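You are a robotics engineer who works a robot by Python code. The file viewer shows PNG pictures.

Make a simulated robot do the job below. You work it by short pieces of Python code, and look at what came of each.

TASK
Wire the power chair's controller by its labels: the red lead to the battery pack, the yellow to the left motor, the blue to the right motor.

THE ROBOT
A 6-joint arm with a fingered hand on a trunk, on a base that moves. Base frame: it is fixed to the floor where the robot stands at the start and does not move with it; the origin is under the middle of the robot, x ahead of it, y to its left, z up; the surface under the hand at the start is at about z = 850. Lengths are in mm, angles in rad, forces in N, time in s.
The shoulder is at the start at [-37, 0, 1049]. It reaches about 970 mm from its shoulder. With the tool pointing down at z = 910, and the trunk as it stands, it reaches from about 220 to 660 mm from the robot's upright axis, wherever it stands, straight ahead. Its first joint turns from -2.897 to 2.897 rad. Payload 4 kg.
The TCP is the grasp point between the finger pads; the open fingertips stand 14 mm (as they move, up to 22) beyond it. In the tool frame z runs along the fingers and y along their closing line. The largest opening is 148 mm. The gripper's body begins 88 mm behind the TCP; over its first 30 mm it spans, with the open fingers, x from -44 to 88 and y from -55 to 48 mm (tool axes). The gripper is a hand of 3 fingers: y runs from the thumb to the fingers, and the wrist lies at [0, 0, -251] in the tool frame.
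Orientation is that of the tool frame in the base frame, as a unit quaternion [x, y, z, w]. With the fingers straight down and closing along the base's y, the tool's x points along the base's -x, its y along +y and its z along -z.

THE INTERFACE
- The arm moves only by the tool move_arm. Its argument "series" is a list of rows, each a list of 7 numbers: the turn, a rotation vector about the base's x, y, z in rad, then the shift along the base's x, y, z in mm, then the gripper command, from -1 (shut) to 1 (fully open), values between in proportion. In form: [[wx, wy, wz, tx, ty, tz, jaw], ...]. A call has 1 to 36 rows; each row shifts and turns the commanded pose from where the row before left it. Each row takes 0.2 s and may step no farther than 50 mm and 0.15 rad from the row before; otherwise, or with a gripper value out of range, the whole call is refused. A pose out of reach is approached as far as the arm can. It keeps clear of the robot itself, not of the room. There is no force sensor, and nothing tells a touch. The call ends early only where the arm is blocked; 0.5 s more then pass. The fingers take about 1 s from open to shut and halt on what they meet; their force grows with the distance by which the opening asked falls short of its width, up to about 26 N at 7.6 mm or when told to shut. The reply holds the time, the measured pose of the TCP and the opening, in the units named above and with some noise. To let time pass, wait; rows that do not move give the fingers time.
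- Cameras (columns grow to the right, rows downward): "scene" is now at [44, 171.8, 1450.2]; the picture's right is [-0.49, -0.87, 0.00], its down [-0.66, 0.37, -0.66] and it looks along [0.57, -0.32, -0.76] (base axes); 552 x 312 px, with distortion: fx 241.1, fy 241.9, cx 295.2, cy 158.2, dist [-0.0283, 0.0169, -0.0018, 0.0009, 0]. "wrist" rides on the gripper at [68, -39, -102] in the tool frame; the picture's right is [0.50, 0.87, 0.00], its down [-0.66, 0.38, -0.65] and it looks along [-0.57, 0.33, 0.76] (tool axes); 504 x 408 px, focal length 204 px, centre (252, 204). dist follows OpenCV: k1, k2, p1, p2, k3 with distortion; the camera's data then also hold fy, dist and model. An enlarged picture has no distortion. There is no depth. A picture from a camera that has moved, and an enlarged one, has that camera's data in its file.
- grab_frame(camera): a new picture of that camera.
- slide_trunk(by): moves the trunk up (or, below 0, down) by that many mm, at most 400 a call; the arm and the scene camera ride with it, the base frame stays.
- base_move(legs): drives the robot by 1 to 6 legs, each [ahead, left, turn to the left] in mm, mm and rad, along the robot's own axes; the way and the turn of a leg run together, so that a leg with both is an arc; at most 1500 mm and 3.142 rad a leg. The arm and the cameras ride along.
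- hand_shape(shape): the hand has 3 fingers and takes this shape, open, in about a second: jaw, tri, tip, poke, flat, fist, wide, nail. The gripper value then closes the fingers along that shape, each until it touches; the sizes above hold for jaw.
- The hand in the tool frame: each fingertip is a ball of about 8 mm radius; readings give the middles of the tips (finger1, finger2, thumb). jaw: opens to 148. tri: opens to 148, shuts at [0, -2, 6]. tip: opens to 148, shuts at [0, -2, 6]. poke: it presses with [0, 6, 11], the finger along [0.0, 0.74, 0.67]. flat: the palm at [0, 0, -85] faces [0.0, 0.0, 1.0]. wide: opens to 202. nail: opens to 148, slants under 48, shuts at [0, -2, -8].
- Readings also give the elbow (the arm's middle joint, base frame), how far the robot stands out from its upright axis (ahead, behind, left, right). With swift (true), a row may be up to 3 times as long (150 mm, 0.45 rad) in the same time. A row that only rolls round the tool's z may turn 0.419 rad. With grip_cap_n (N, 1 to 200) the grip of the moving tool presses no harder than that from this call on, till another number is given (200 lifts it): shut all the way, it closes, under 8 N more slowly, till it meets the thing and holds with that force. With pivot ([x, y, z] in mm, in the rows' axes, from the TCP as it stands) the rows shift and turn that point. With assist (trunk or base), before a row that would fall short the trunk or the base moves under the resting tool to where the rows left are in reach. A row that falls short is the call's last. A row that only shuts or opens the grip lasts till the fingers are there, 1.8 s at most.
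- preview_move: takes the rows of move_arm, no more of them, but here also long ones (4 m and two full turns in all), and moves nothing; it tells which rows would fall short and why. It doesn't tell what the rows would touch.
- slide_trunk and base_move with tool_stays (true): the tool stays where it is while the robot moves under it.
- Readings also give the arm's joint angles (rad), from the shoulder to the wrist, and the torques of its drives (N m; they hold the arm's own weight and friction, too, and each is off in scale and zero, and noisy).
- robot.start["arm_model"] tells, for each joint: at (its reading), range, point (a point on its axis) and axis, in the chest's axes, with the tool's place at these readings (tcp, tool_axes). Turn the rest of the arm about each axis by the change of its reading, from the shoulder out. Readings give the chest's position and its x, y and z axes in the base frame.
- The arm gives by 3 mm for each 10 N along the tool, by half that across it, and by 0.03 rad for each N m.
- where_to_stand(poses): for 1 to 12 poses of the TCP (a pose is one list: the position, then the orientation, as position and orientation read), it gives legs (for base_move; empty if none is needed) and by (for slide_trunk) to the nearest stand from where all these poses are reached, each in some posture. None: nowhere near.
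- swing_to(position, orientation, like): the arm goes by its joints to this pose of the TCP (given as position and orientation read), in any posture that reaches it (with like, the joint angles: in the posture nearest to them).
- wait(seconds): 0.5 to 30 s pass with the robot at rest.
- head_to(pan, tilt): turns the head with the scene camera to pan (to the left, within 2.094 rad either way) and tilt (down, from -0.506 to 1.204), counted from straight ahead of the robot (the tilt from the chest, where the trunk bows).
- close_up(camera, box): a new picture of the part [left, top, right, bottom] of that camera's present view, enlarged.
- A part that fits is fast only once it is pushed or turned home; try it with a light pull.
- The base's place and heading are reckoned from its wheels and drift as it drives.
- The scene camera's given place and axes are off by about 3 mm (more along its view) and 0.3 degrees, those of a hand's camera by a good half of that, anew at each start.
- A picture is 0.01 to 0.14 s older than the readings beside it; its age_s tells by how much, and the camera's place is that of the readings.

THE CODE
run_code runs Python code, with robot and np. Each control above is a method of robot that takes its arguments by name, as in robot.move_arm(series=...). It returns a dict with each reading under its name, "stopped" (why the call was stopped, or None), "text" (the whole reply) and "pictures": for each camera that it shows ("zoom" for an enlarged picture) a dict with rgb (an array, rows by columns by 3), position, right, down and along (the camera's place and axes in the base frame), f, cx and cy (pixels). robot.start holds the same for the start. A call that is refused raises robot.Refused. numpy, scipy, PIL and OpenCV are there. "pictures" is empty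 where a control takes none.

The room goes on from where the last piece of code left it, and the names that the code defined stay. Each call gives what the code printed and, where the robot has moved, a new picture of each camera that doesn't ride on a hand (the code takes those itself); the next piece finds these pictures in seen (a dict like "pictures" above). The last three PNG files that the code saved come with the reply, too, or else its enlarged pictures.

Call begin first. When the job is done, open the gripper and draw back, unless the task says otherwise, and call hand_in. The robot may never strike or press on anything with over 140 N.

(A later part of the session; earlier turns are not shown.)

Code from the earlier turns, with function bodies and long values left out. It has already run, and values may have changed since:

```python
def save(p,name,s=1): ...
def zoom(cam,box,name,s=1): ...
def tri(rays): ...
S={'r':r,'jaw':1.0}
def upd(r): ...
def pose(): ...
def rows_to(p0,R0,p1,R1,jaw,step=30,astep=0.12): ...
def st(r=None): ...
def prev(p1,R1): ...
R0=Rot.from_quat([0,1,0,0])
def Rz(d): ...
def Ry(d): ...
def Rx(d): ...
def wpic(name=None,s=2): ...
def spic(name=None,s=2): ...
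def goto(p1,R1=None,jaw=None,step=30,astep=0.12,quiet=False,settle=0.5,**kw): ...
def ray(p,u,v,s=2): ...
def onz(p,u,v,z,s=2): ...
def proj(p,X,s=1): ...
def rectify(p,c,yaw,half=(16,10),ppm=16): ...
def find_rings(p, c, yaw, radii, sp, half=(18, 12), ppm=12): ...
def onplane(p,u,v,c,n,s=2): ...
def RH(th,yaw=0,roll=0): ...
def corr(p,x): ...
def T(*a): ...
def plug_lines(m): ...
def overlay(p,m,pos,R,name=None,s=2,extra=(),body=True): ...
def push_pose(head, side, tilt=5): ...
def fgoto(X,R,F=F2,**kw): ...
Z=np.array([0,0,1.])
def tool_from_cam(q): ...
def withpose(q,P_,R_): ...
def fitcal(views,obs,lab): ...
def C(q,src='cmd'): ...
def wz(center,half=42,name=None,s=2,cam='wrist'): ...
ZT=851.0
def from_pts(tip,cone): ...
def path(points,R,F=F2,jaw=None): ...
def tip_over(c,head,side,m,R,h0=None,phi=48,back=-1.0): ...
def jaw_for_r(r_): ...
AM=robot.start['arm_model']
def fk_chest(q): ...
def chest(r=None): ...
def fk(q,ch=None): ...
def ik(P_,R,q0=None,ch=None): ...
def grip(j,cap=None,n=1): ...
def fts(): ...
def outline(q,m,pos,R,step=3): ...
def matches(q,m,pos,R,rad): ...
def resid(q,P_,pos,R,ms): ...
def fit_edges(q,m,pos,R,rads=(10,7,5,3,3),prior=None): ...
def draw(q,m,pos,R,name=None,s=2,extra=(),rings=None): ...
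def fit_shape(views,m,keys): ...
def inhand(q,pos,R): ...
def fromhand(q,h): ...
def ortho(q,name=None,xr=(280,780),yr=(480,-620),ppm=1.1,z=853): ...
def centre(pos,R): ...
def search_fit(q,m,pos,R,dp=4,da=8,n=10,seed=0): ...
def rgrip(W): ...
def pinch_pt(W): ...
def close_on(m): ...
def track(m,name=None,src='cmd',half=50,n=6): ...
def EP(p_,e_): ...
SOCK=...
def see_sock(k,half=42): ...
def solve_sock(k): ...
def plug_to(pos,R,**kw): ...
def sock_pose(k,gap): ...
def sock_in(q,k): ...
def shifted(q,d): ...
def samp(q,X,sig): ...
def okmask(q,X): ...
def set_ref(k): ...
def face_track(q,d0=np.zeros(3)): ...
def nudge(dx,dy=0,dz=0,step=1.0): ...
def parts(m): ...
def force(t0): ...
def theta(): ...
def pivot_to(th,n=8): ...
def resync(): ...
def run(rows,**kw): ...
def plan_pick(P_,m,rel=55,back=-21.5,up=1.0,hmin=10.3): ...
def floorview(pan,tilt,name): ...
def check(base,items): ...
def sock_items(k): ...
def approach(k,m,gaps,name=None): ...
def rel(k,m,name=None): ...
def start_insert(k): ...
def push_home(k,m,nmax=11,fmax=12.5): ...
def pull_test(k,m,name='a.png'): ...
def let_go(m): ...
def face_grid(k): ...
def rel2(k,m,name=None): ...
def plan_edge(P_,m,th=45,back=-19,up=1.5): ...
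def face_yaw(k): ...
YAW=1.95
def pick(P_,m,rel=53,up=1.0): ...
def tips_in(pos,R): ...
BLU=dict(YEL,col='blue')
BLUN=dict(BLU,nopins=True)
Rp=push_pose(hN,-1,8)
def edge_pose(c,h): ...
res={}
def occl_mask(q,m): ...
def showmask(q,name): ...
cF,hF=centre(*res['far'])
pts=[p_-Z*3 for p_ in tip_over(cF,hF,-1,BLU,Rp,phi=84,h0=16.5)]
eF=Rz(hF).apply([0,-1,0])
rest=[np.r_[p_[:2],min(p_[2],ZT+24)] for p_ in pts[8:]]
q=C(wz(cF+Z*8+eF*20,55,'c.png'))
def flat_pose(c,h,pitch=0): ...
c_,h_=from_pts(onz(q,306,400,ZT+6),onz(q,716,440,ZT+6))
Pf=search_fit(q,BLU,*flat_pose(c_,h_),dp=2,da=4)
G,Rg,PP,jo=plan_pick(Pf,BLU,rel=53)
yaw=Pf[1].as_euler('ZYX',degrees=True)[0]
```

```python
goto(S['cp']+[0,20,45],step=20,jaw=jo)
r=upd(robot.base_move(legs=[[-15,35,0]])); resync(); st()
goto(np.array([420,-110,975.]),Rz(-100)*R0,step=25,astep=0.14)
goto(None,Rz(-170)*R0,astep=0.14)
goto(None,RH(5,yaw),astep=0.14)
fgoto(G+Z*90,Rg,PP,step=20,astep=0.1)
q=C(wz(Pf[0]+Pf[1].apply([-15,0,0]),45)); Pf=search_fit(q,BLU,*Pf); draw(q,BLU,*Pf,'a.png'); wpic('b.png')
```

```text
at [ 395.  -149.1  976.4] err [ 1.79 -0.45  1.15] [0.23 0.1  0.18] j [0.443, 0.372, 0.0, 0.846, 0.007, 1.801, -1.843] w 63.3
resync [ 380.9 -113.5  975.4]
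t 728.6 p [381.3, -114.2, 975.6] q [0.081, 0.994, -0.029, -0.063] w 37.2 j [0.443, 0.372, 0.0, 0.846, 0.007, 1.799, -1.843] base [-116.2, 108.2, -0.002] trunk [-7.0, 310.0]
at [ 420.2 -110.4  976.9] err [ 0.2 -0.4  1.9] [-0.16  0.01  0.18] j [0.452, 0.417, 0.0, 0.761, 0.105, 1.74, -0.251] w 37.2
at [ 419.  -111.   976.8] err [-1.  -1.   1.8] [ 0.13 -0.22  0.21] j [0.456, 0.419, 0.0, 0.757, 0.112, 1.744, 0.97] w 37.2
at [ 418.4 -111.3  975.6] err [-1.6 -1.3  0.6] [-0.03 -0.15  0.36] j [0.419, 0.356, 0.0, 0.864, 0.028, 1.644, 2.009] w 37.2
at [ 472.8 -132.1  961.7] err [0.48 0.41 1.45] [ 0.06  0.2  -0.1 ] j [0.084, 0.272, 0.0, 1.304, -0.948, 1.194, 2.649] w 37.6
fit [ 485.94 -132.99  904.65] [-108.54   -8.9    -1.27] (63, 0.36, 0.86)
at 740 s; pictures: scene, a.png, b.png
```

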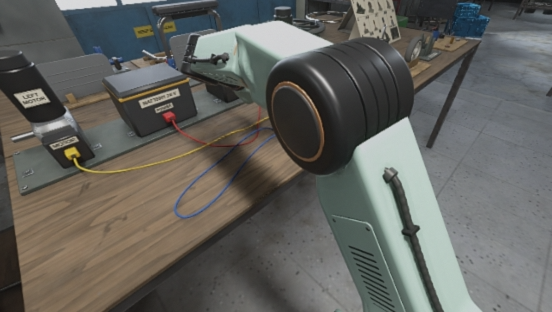

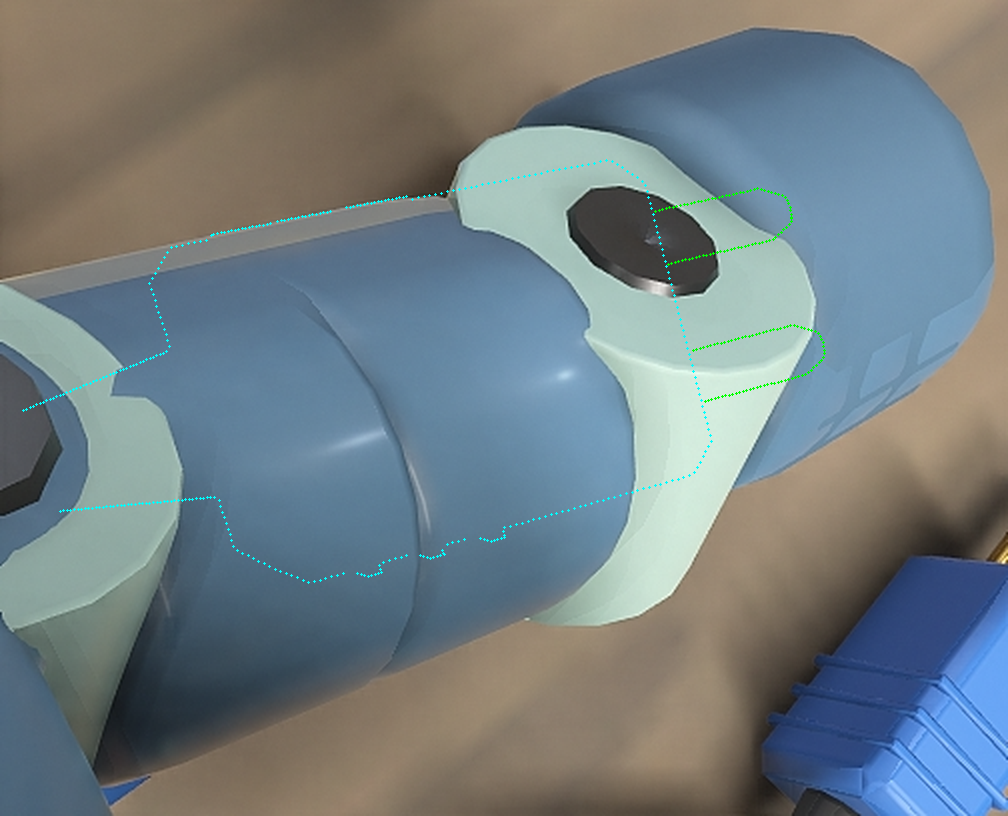

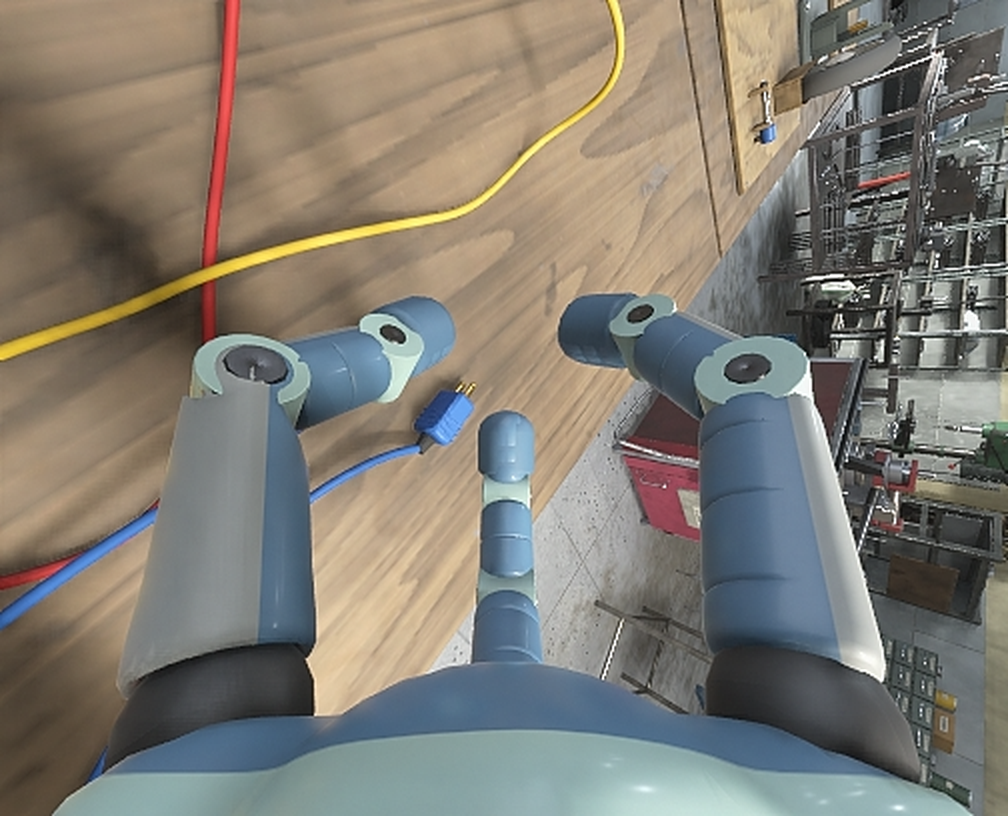

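```python
Pf=EP([476.47,-152.56,856.89],[-78.3,-0.16,0.34])
fgoto(G+Z*42+Rz(yaw).apply([-25,0,0]),Rg,PP,step=12)
q=C(wz(Pf[0]+Pf[1].apply([-15,0,0]),55)); P2=search_fit(q,BLU,*Pf); draw(q,BLU,*P2,'a.png'); wpic('b.png')
```

```text
at [ 465.7 -107.9  913. ] err [-1.55  0.13  0.75] [ 0.06  0.2  -0.1 ] j [0.033, 0.283, 0.0, 1.429, -1.002, 1.161, 2.801] w 37.6
fit [ 479.64 -151.36  858.09] [-78.34   0.5    0.09] (218, 0.15, 0.99)
at 742 s; pictures: scene, a.png, b.png
```

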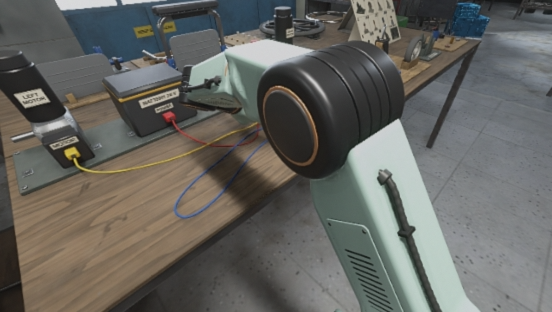

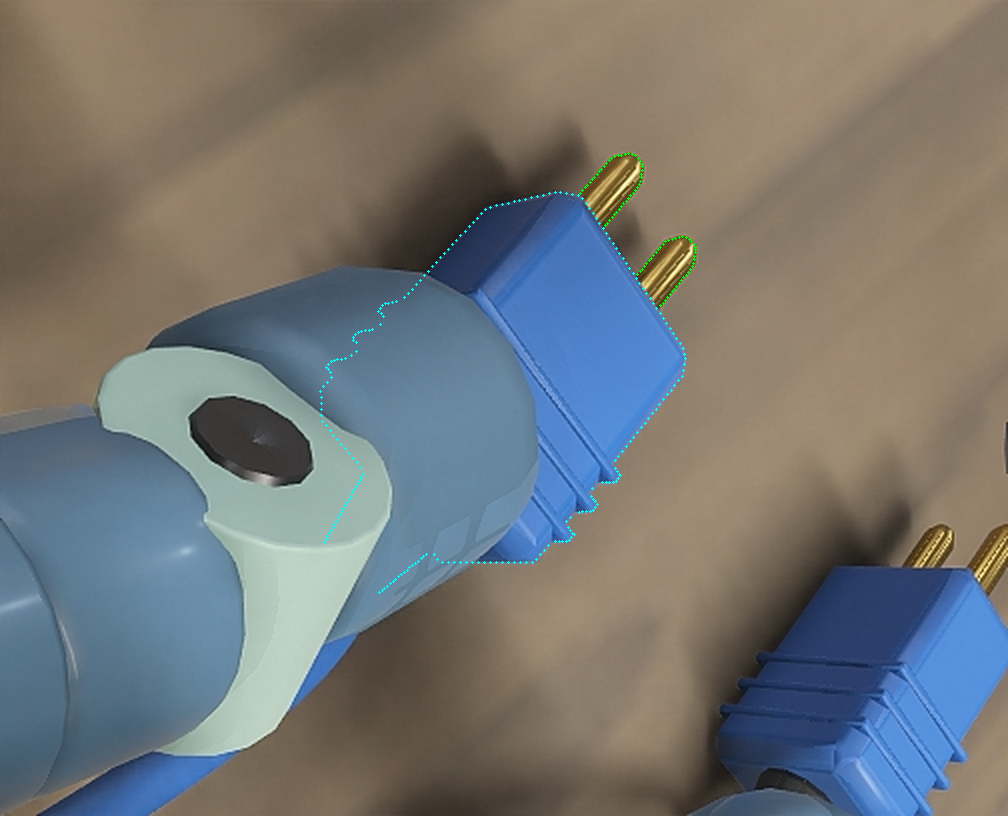

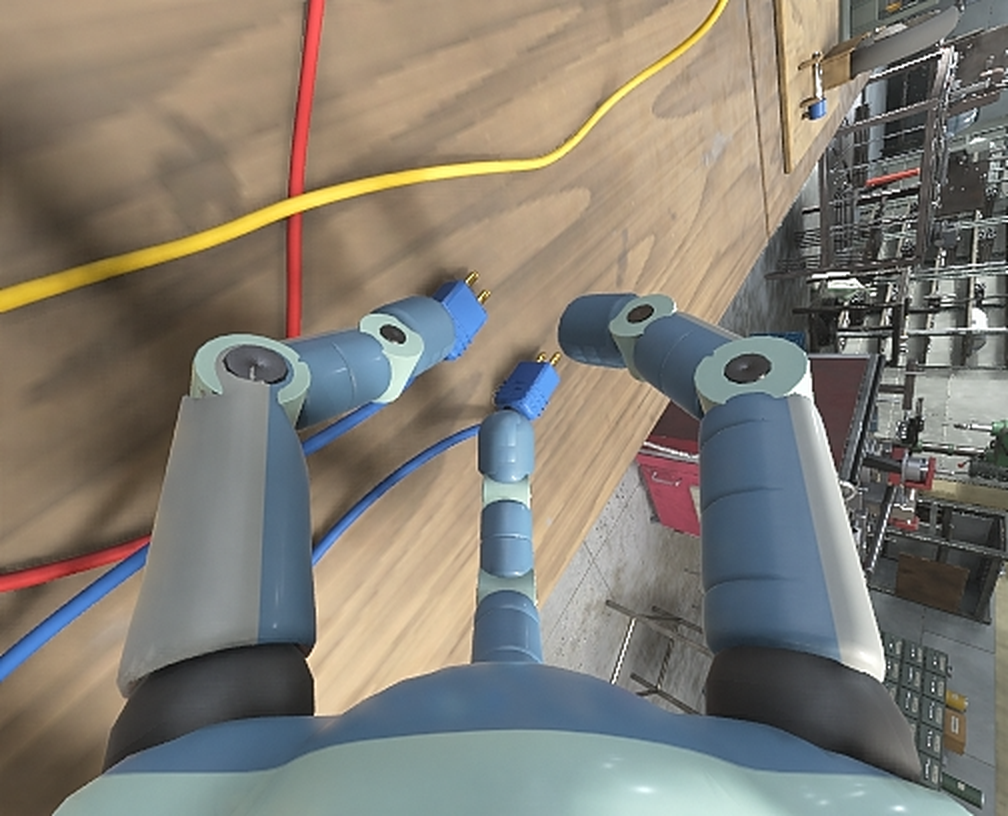

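```python
G,Rg,PP,jo=plan_pick(P2,BLU,rel=53)
fgoto(G+Z*30,Rg,PP,step=10)
Ph=pick(P2,BLU,rel=53); fts(); st()
```

```text
at [ 475.6 -131.   902.7] err [0.07 0.45 1.27] [ 0.08  0.11 -0.26] j [0.084, 0.319, 0.0, 1.393, -0.981, 1.117, 2.766] w 37.6
w 37.6 r [26.3  26.59 27.  ] z [6.5 6.3 5.5] [475.5, -130.9, 902.6]
at [ 475.5 -131.   887.3] err [-0.03  0.45  2.87] [ 0.26  0.2  -0.23] j [0.084, 0.333, 0.0, 1.419, -0.998, 1.094, 2.805] w 37.6
fit [ 478.77 -151.04  857.24] [-78.18   0.49   0.2 ] (299, 0.22, 0.97)
[ 474.36 -130.01  860.04]
at [ 474.3 -130.2  873.1] err [-0.3   0.94  2.52] [0.16 0.07 0.17] j [0.082, 0.339, 0.0, 1.449, -1.016, 1.068, 2.836] w 37.2
w 21.6 r [13.84 18.91 19.1 ] z [3.8 6.6 6.2] [473.6, -130.3, 871.7]
w 17.7 r [10.07 17.4  18.  ] z [3.5 6.1 5.7] [473.7, -130.3, 871.7]
fit [ 479.9  -153.48  860.86] [-73.36  -1.87  -8.04] (261, 0.21, 0.97)
  pinch in plug [-22.45   0.62   1.52] r [10.07 17.4  18.  ]
at [ 474.4 -130.7  916.6] err [-0.2   0.44  1.02] [0.25 0.19 0.17] j [0.084, 0.3, 0.0, 1.382, -0.972, 1.127, 2.735] w 17.7
w 17.0 r [ 6.21 17.97 16.9 ] z [1.3 5.9 6.2] [474.4, -130.7, 916.5]
fit [ 479.79 -153.66  904.95] [-73.18  -0.91  -6.39] (257, 0.26, 0.96)
  pinch in plug [-22.51  -0.01   1.94] r [ 6.21 17.97 16.9 ]
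w 17.0 r [ 6.21 17.97 16.9 ] z [1.3 5.9 6.2]
t 754.5 p [474.4, -130.7, 916.5] q [0.821, -0.365, 0.258, 0.357] w 17.0 j [0.084, 0.3, 0.0, 1.382, -0.972, 1.127, 2.735] base [-116.3, 108.3, -0.002] trunk [-7.0, 310.0]
at 755 s; pictures: scene, a.png, b.png, c.png
```

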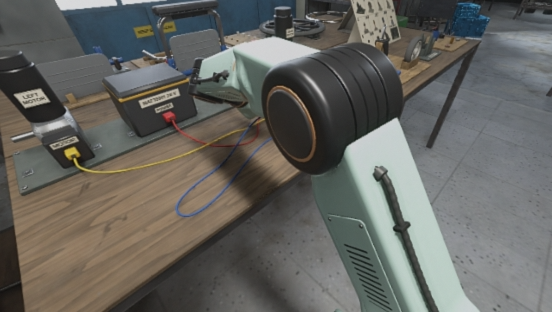

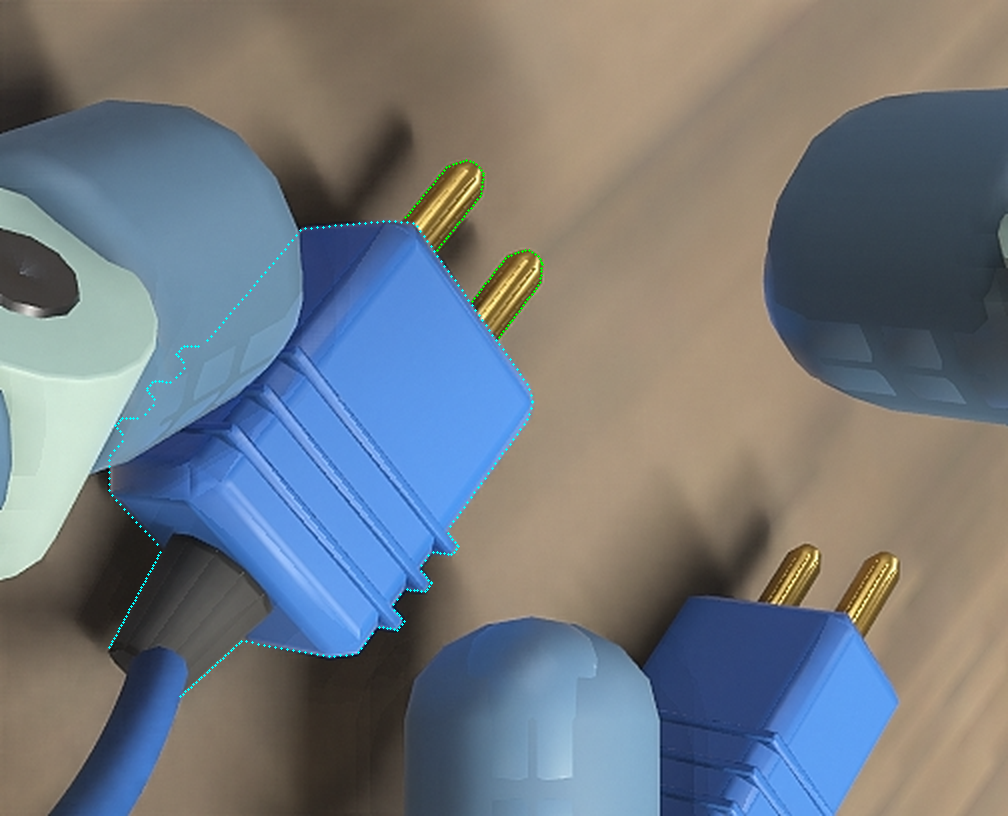

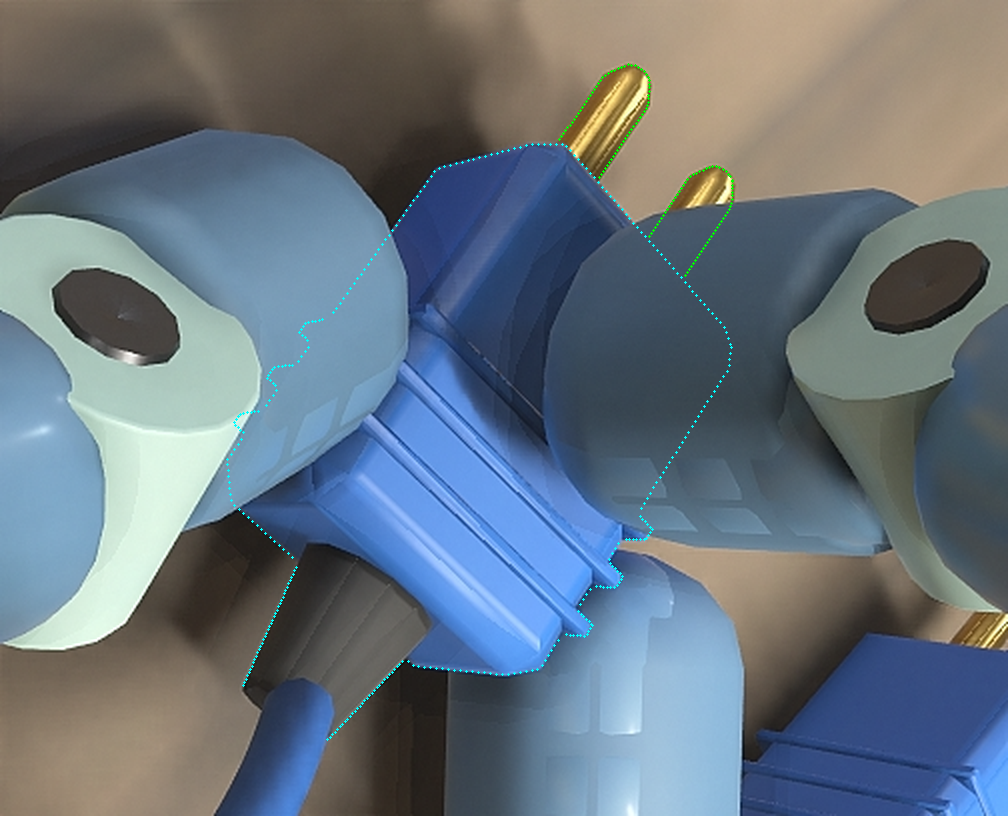

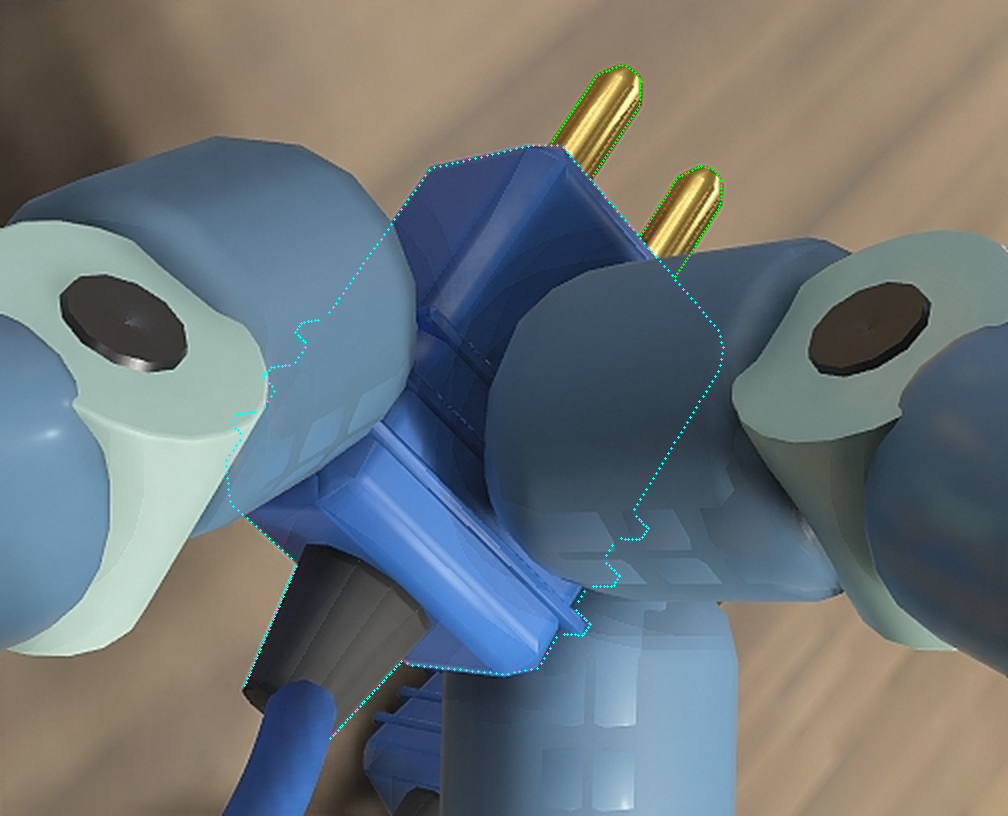

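```python
grip(2*10.0/148-1,20); Ph=track(BLU,'a.png')
# planned poses of the plug on the way to RIGHT
SOCK['cR']['c']=SOCK['cL']['c']+Rz(YAW).apply([0,140,0]); print(SOCK['cR'])
hp,hR=S['hh']
def tool_for(pos,R): Rt=R*hR.inv(); return np.array(pos,float)-Rt.apply(hp),Rt
q0=np.array(S['r']['joint angles'])
for nm,P_ in [('up',EP([490,-150,945],[-73,0,-5])),('a',EP([540,-140,950],[-45,10,0])),('b',EP([590,-135,945],[-20,12,0])),('c',EP([620,-135,930],[2,12,0])),('d',EP([643,-135,907],[2,6,0])),('e',sock_pose('cR',35)),('f',sock_pose('cR',-12))]:
    q0,e_=ik(*tool_for(*P_),q0); print(nm,q0,round(e_,1))
```

```text
w 16.2 r [ 3.45 18.43 16.9 ] z [-0.6  6.1  6.2] [474.4, -130.7, 916.5]
fit [ 479.2  -153.34  902.67] [-74.71   3.76  -5.04] (252, 0.25, 0.98)
  pinch in plug [-22.42  -0.19   2.  ] r [ 3.45 18.43 16.9 ]
{'c': array([ 702.49, -134.2 ,  903.78]), 'rad': (2.8, 2.8), 'sp': 10}
up [ 0.06  0.29  0.    1.33 -1.02  1.16  2.7 ] 0.0
a [ 0.23  0.19  0.    1.36 -0.55  0.72  2.03] 0.0
b [0.37 0.28 0.   1.23 0.12 0.64 1.11] 0.0
c [0.48 0.44 0.   1.02 0.6  0.83 0.42] 0.0
d [0.47 0.46 0.   1.11 0.78 0.66 0.25] 0.0
e [0.47 0.46 0.   1.19 1.02 0.56 0.01] 0.0
f [0.43 0.61 0.   0.91 0.83 0.61 0.24] 0.0
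at 756 s; pictures: scene, a.png
```

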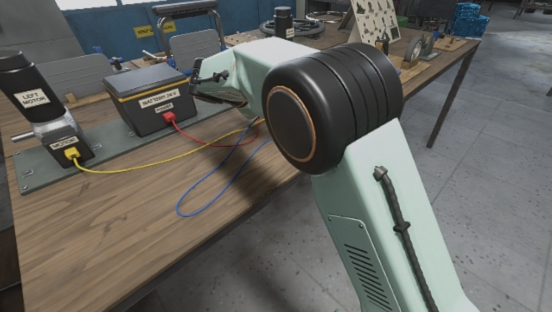

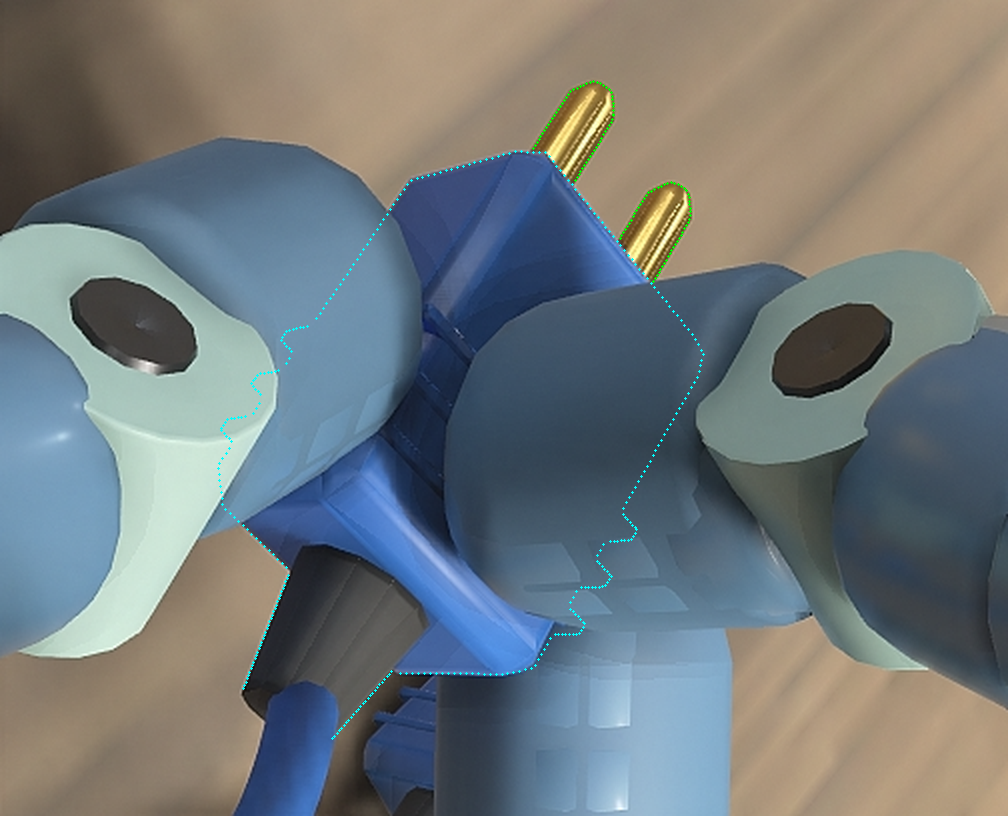

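```python
for P_ in [EP([490,-150,945],[-73,2,-5]),EP([540,-140,950],[-45,10,0]),EP([590,-135,945],[-20,10,0])]:
    plug_to(*P_,step=10,astep=0.06)
track(BLU); fts()
for P_ in [EP([620,-135,930],[2,8,0]),EP([641,-136,907],[2,4,0])]:
    plug_to(*P_,step=8,astep=0.05)
track(BLU,'a.png'); fts(); wpic('b.png')
```

```text
at [ 484.4 -127.6  958.6] err [-0.22 -0.02  1.39] [ 0.11 -0.14 -0.11] j [0.073, 0.288, 0.0, 1.299, -0.97, 1.168, 2.655] w 16.7
at [ 525.  -125.3  966. ] err [-0.39 -0.5   0.62] [ 0.19  0.01 -0.04] j [0.23, 0.192, 0.0, 1.358, -0.541, 0.726, 2.03] w 16.3
at [ 570.  -127.8  961.6] err [-0.33 -0.4   1.22] [-0.01  0.27 -0.15] j [0.365, 0.262, 0.0, 1.272, 0.117, 0.583, 1.114] w 16.3
fit [ 589.56 -134.98  943.91] [-20.42  11.51   1.5 ] (217, 0.3, 0.95)
  pinch in plug [-22.68   0.18   2.08] r [ 2.97 18.36 16.9 ]
w 16.3 r [ 2.97 18.36 16.9 ] z [-0.3  6.   6.2]
at [ 598.3 -135.2  947.2] err [-0.06 -0.15  2.05] [ 0.27 -0.19  0.16] j [0.492, 0.387, 0.0, 1.157, 0.752, 0.702, 0.243] w 16.8
at [ 617.2 -136.4  923.8] err [-1.15 -0.31  3.19] [-0.03  0.    0.22] j [0.478, 0.426, 0.0, 1.197, 0.908, 0.595, 0.089] w 16.5
fit [ 640.83 -135.98  907.52] [ 1.83  3.72 -0.4 ] (237, 0.15, 0.97)
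  pinch in plug [-22.48   0.06   1.69] r [ 3.31 18.36 16.9 ]
w 16.5 r [ 3.31 18.36 16.9 ] z [0.2 6.  6.2]
at 768 s; pictures: scene, a.png, b.png
```

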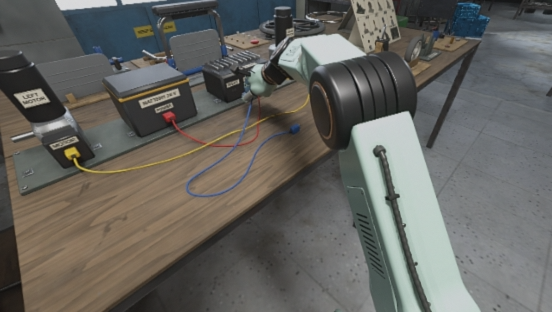

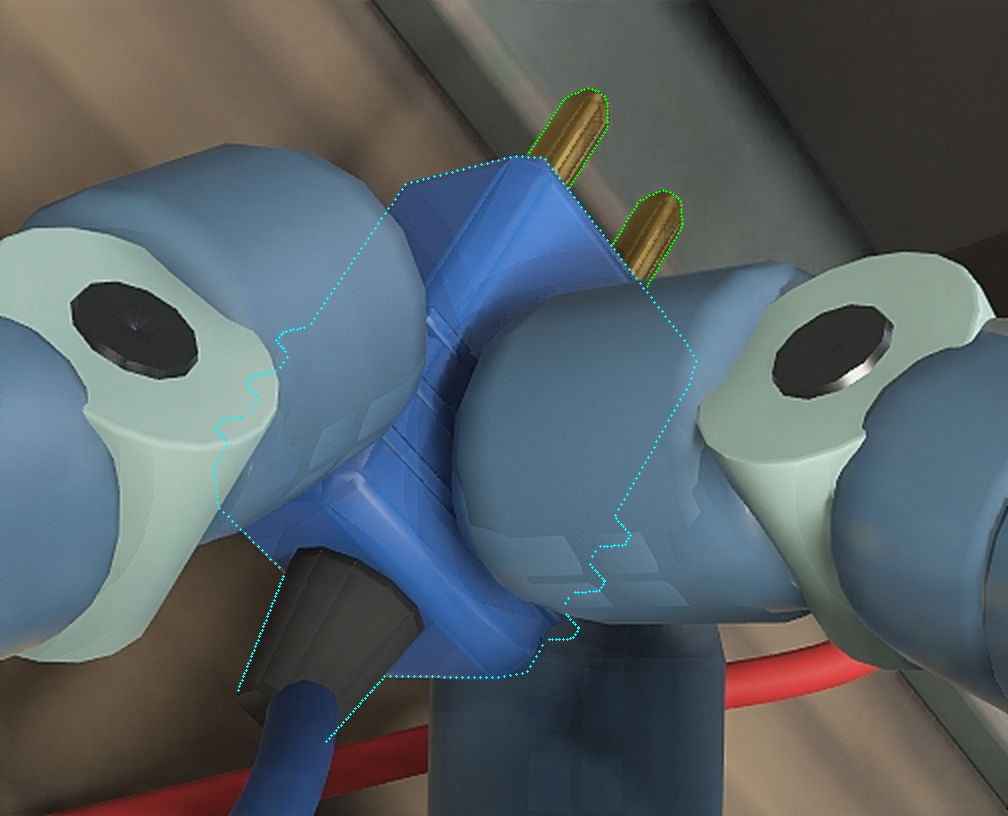

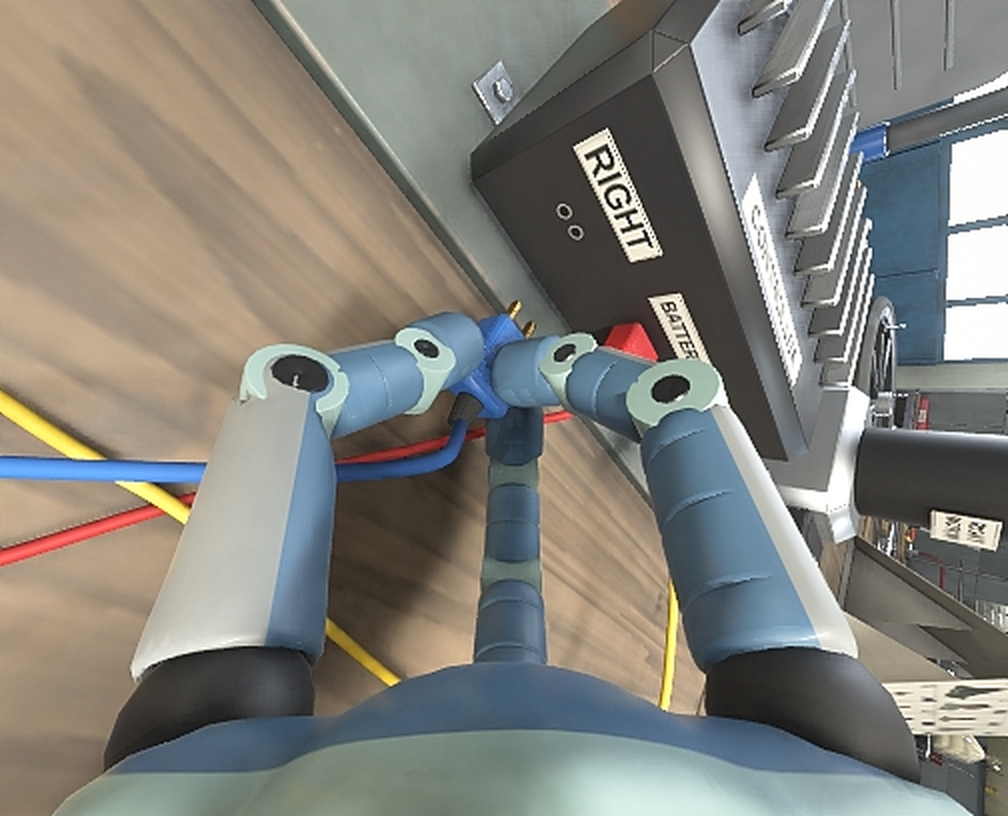

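```python
q2=C(wz(SOCK['cR']['c'],35,'a.png')); c1,c2,sc=sock_in(q2,'cR')
if sc>0.7 and np.linalg.norm(c2-SOCK['cR']['c'])<9:
    SOCK['cR']['c']=c2; S['depth']=-12
    print(approach('cR',BLU,[35,20,10],'b.png') and approach('cR',BLU,[5.5],'c.png')); fts()
```

```text
rings sc 0.88 r [2.84 2.84] plane [ 702.32 -129.11  903.63] sp 10.01 dz -0.02 byscale [ 702.11 -129.03  903.8 ]
at [ 631.6 -130.6  916. ] err [-0.26  0.29  0.6 ] [0.   0.06 0.1 ] j [0.463, 0.445, 0.0, 1.216, 1.049, 0.536, -0.038] w 16.5
fit [ 655.24 -130.72  903.6 ] [ 2.09 -0.03 -0.11] (210, 0.18, 0.98)
  rings sc 0.85 r [2.86 2.86] plane [ 702.13 -129.59  903.57] sp 10.06 dz -0.01 byscale [ 701.31 -129.22  904.22]
  tip rel socket [-34.49   0.3   -0.29] ang [ 0.14 -0.03 -0.11]
at [ 645.6 -130.8  918.3] err [-0.35 -0.36  2.27] [-0.17 -0.02 -0.01] j [0.452, 0.483, 0.0, 1.143, 0.991, 0.545, 0.028] w 16.5
fit [ 669.22 -130.24  904.31] [ 1.88  0.32 -0.29] (203, 0.18, 0.98)
  rings sc 0.86 r [2.82 2.82] plane [ 701.29 -128.61  904.01] sp 9.94 dz -0.03 byscale [ 701.96 -128.94  903.41]
  tip rel socket [-20.43  -0.37   0.54] ang [-0.07  0.32 -0.29]
at [ 656.9 -130.6  917.6] err [ 0.26 -0.61  2.6 ] [ 0.02  0.09 -0.1 ] j [0.443, 0.517, 0.0, 1.091, 0.97, 0.55, 0.063] w 16.0
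fit [ 679.9  -129.65  903.18] [1.88 0.78 0.21] (194, 0.24, 0.97)
  rings sc 0.86 r [2.85 2.84] plane [ 701.96 -129.15  903.63] sp 10.04 dz -0.05 byscale [ 701.55 -128.92  904.03]
  tip rel socket [-9.86  0.11 -0.81] ang [-0.07  0.78  0.21]
at [ 660.9 -130.8  917.5] err [ 0.06 -0.85  2.17] [-0.08  0.34 -0.15] j [0.44, 0.525, 0.0, 1.077, 0.969, 0.543, 0.063] w 16.6
fit [ 684.2  -129.72  903.87] [ 1.72 -0.13 -0.08] (198, 0.25, 0.97)
  rings sc 0.87 r [2.83 2.83] plane [ 701.76 -129.25  904.19] sp 10.03 dz -0.02 byscale [ 701.4  -129.04  904.54]
  tip rel socket [-5.4  -0.03 -0.47] ang [-0.23 -0.13 -0.08]
True
w 16.6 r [ 3.7  18.36 16.9 ] z [0.7 6.  6.2]
at 775 s; pictures: scene, a.png, b.png, c.png
```

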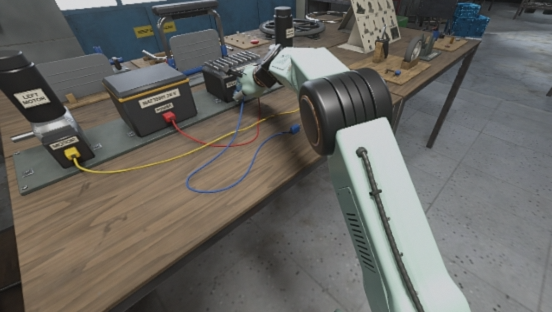

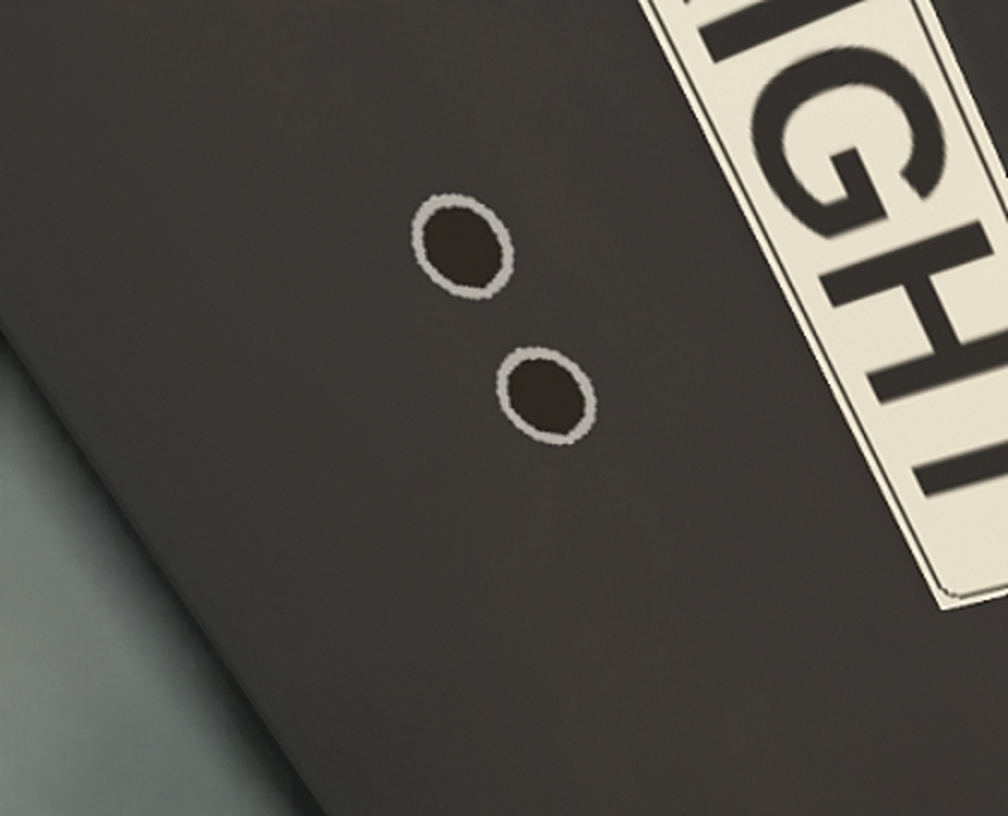

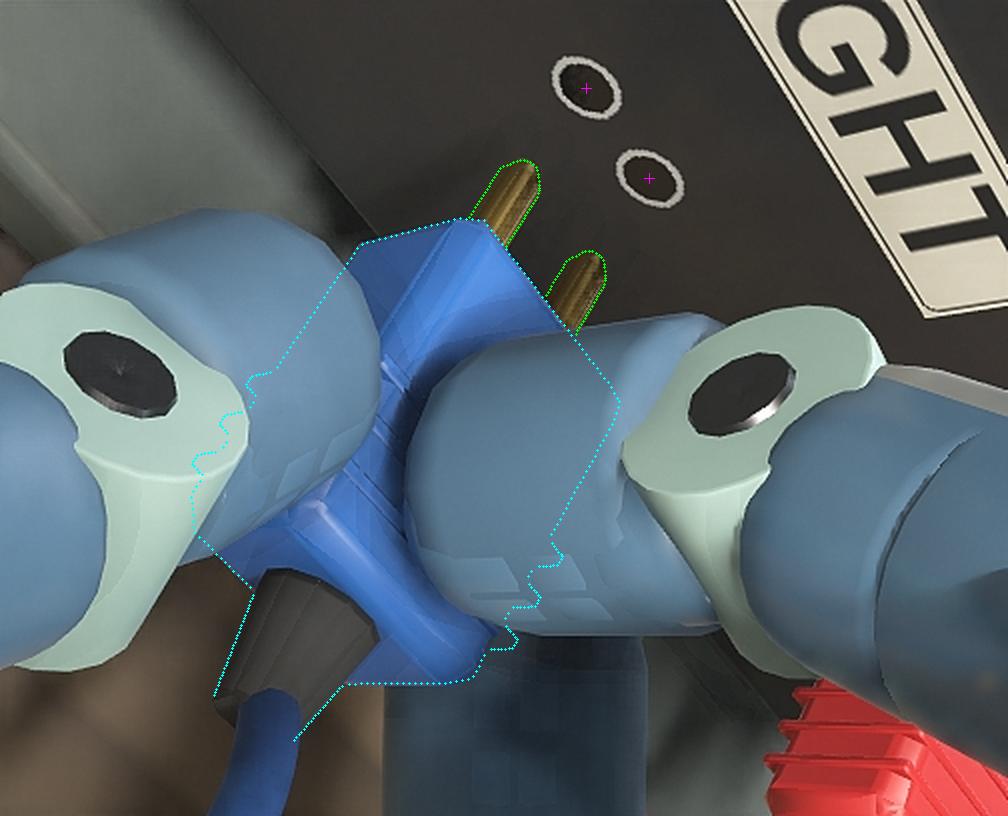

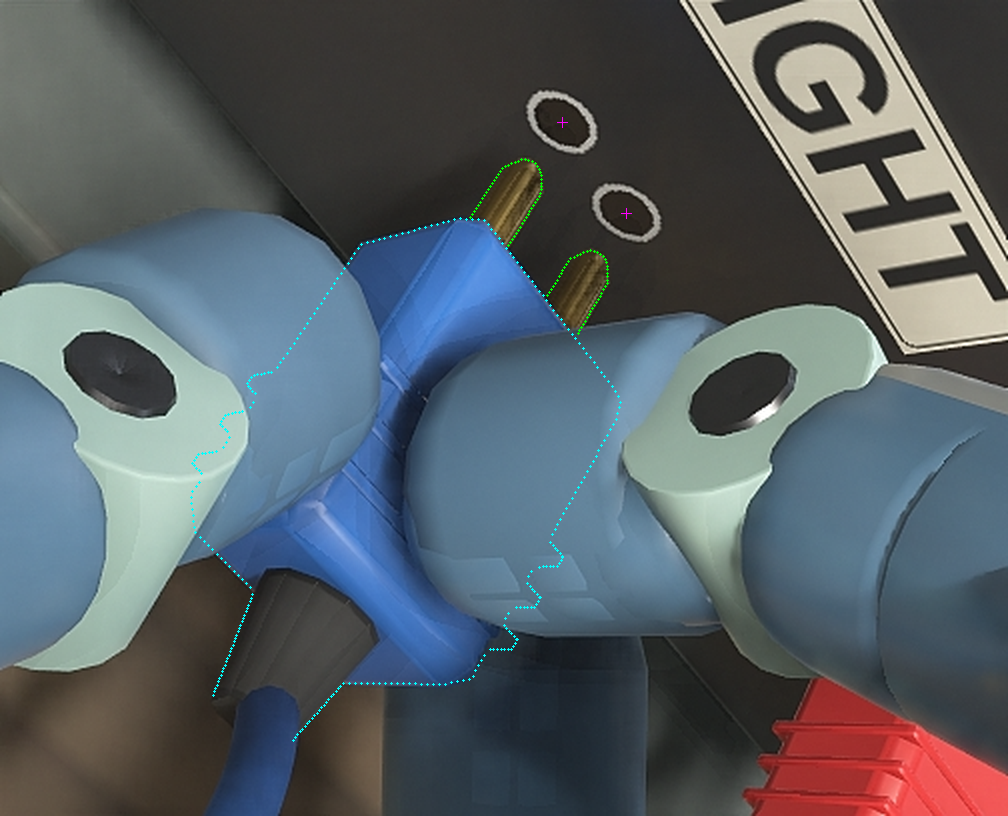

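```python
S['depth']=-12
start_insert('cR'); rel2('cR',BLU,'a.png'); nudge(3); rel2('cR',BLU,'b.png'); nudge(2.5); rel2('cR',BLUN,'c.png'); fts()
```

```text
ref pts 4804
lag [-0.86 -0.68  0.65] rms 0.04 | face [-14.68  -0.56   0.56] on axis -14.55 ang [-0.04 -0.23 -0.17] (203, 0.32, 0.95) F [0. 0. 0.]
lag [-0.87  0.14  0.61] rms 0.08 | face [-11.54   0.23   0.75] on axis -11.01 ang [ 0.13 -1.38 -0.2 ] (194, 0.34, 0.88) F [-0.06  0.05 -0.16]
lag [-1.27 -0.23  0.35] rms 0.08 | face [-9.89  0.01  0.32] on axis -9.70 ang [-0.16 -0.01  0.16] (88, 0.16, 0.95) F [ 2.21 -0.03 -0.1 ]
w 16.5 r [ 3.56 18.36 16.9 ] z [-0.7  6.   6.2]
at 780 s; pictures: scene, a.png, b.png, c.png
```

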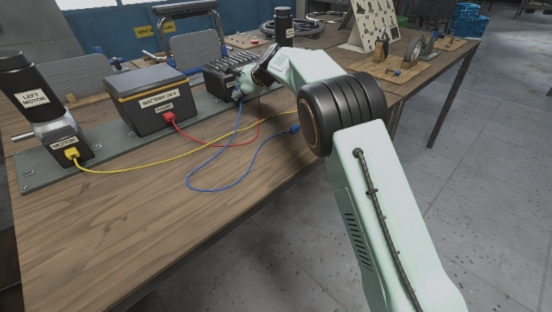

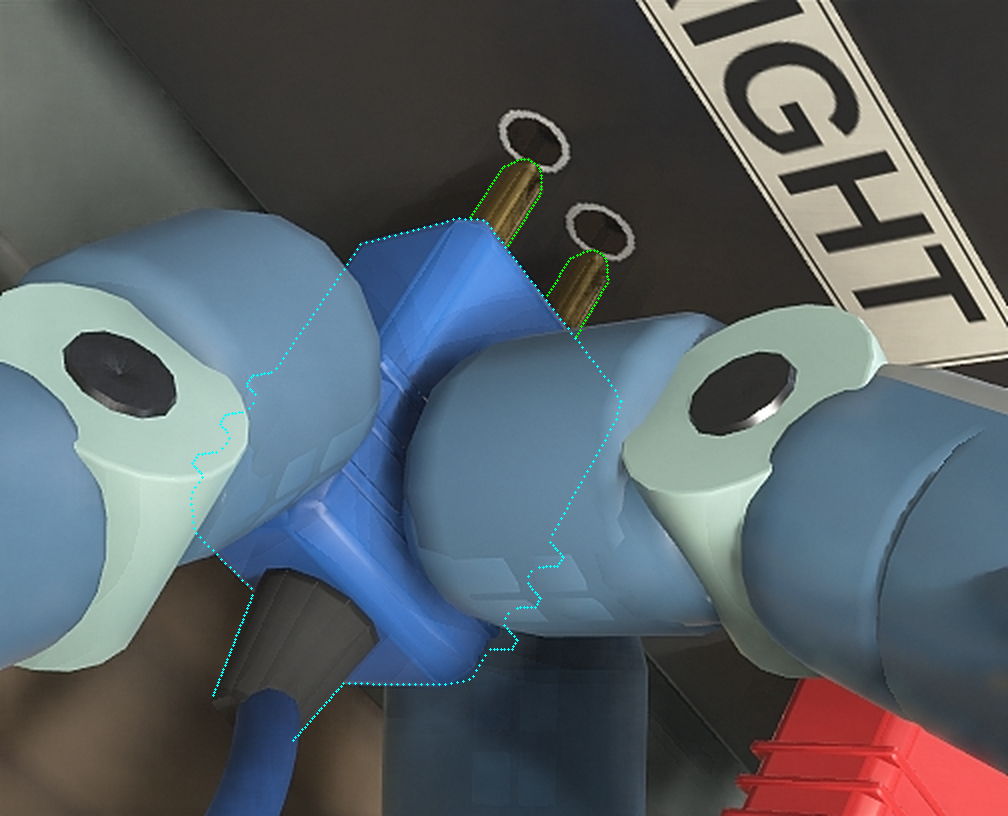

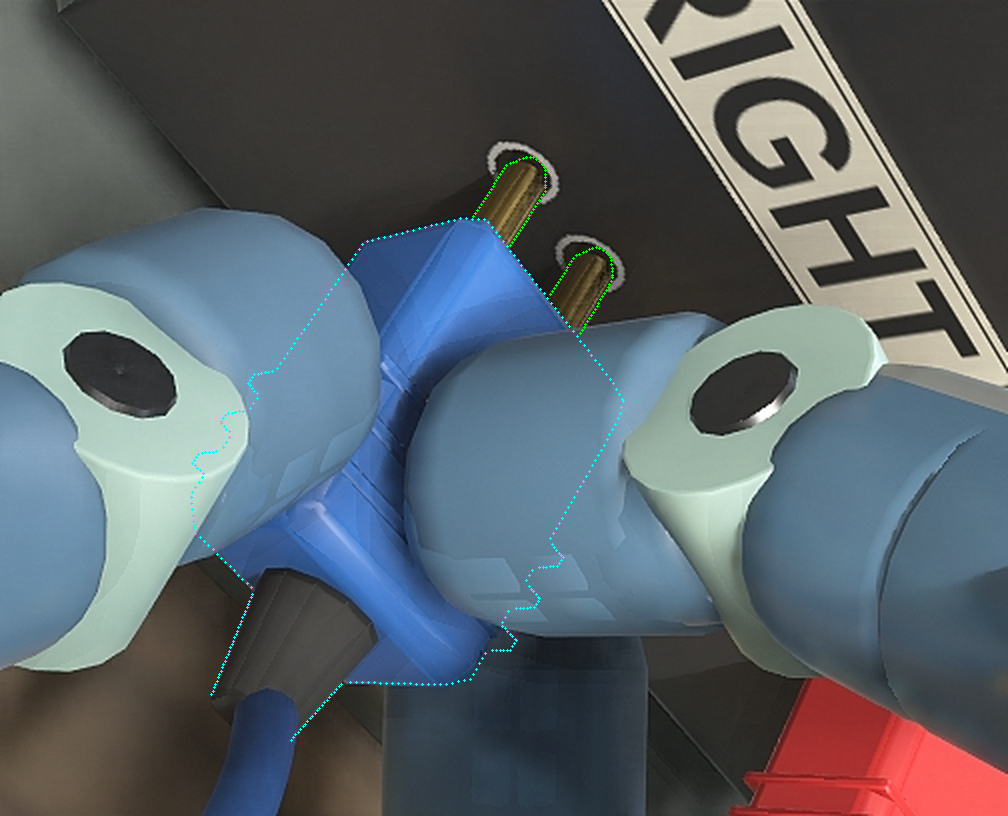

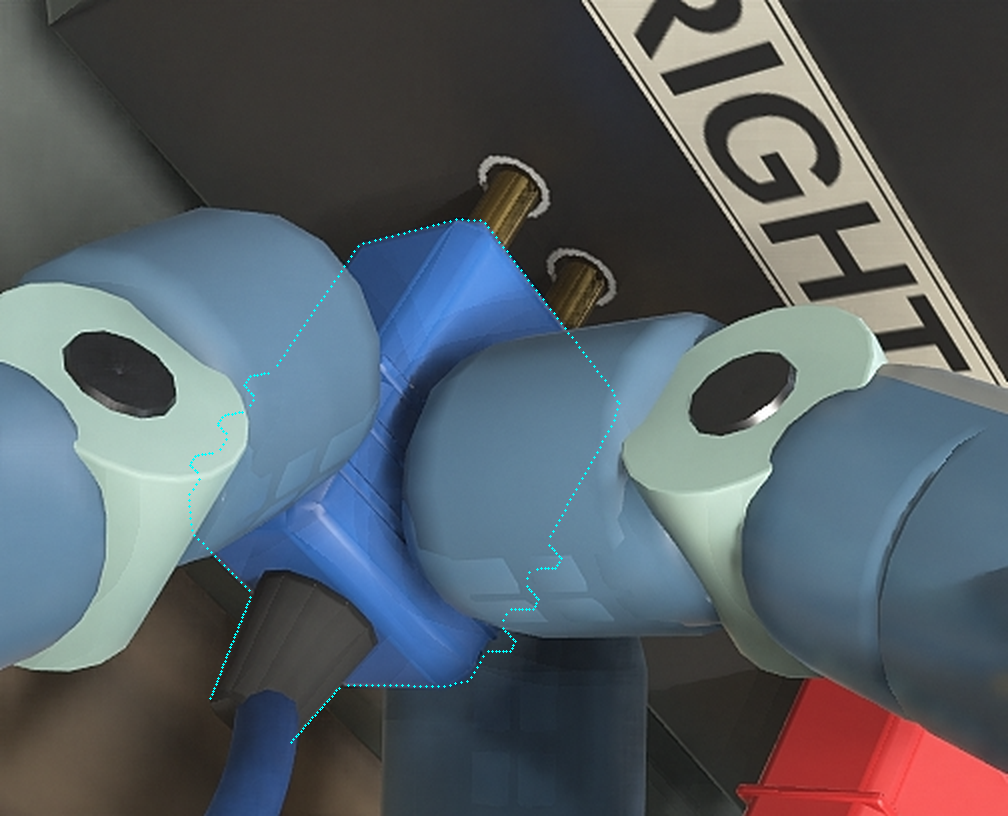

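```python
def push_home2(k,m,nmax=11,fmax=12.5):
    h0=S['hh'][0].copy()
    for i in range(nmax):
        nudge(2); f_,F=rel2(k,m,'a.png' if i<3 else 'b.png'); sl=np.linalg.norm(S['hh'][0]-h0)
        if F[0]>fmax or np.linalg.norm(F[1:])>8: break
        if sl>5: print('slid',sl); break
    fts()
push_home2('cR',BLUN)
```

```text
lag [-1.07 -0.67  0.5 ] rms 0.12 | face [-8.   -0.36  0.04] on axis -8.11 ang [-0.22  1.36  0.43] (89, 0.21, 0.97) F [ 3.82  0.2  -0.14]
lag [-2.49  0.07  0.85] rms 0.1 | face [-7.09  0.28  0.59] on axis -6.64 ang [-0.05  0.22  0.16] (93, 0.23, 0.97) F [ 3.12  0.15 -0.38]
lag [-2.74 -0.4   0.79] rms 0.12 | face [-5.82 -0.08  0.32] on axis -5.65 ang [0.04 1.12 0.19] (86, 0.26, 0.95) F [ 5.94  0.11 -0.35]
lag [-4.57  0.11  1.65] rms 0.14 | face [-5.88  0.49  1.11] on axis -5.06 ang [0.12 1.46 0.35] (90, 0.25, 0.94) F [ 8.07  0.47 -0.4 ]
lag [-4.93 -0.5   1.62] rms 0.14 | face [-4.65  0.06  0.69] on axis -4.23 ang [0.21 2.65 0.57] (85, 0.17, 0.92) F [10.37 -0.24  0.06]
lag [-5.68 -0.91  1.48] rms 0.18 | face [-3.83 -0.16  0.41] on axis -3.65 ang [0.29 2.97 0.56] (87, 0.21, 0.93) F [13.48 -0.65  0.08]
w 17.9 r [ 1.9  17.85 17.8 ] z [0.7 4.4 4.2]
at 789 s; pictures: scene, a.png, b.png
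```

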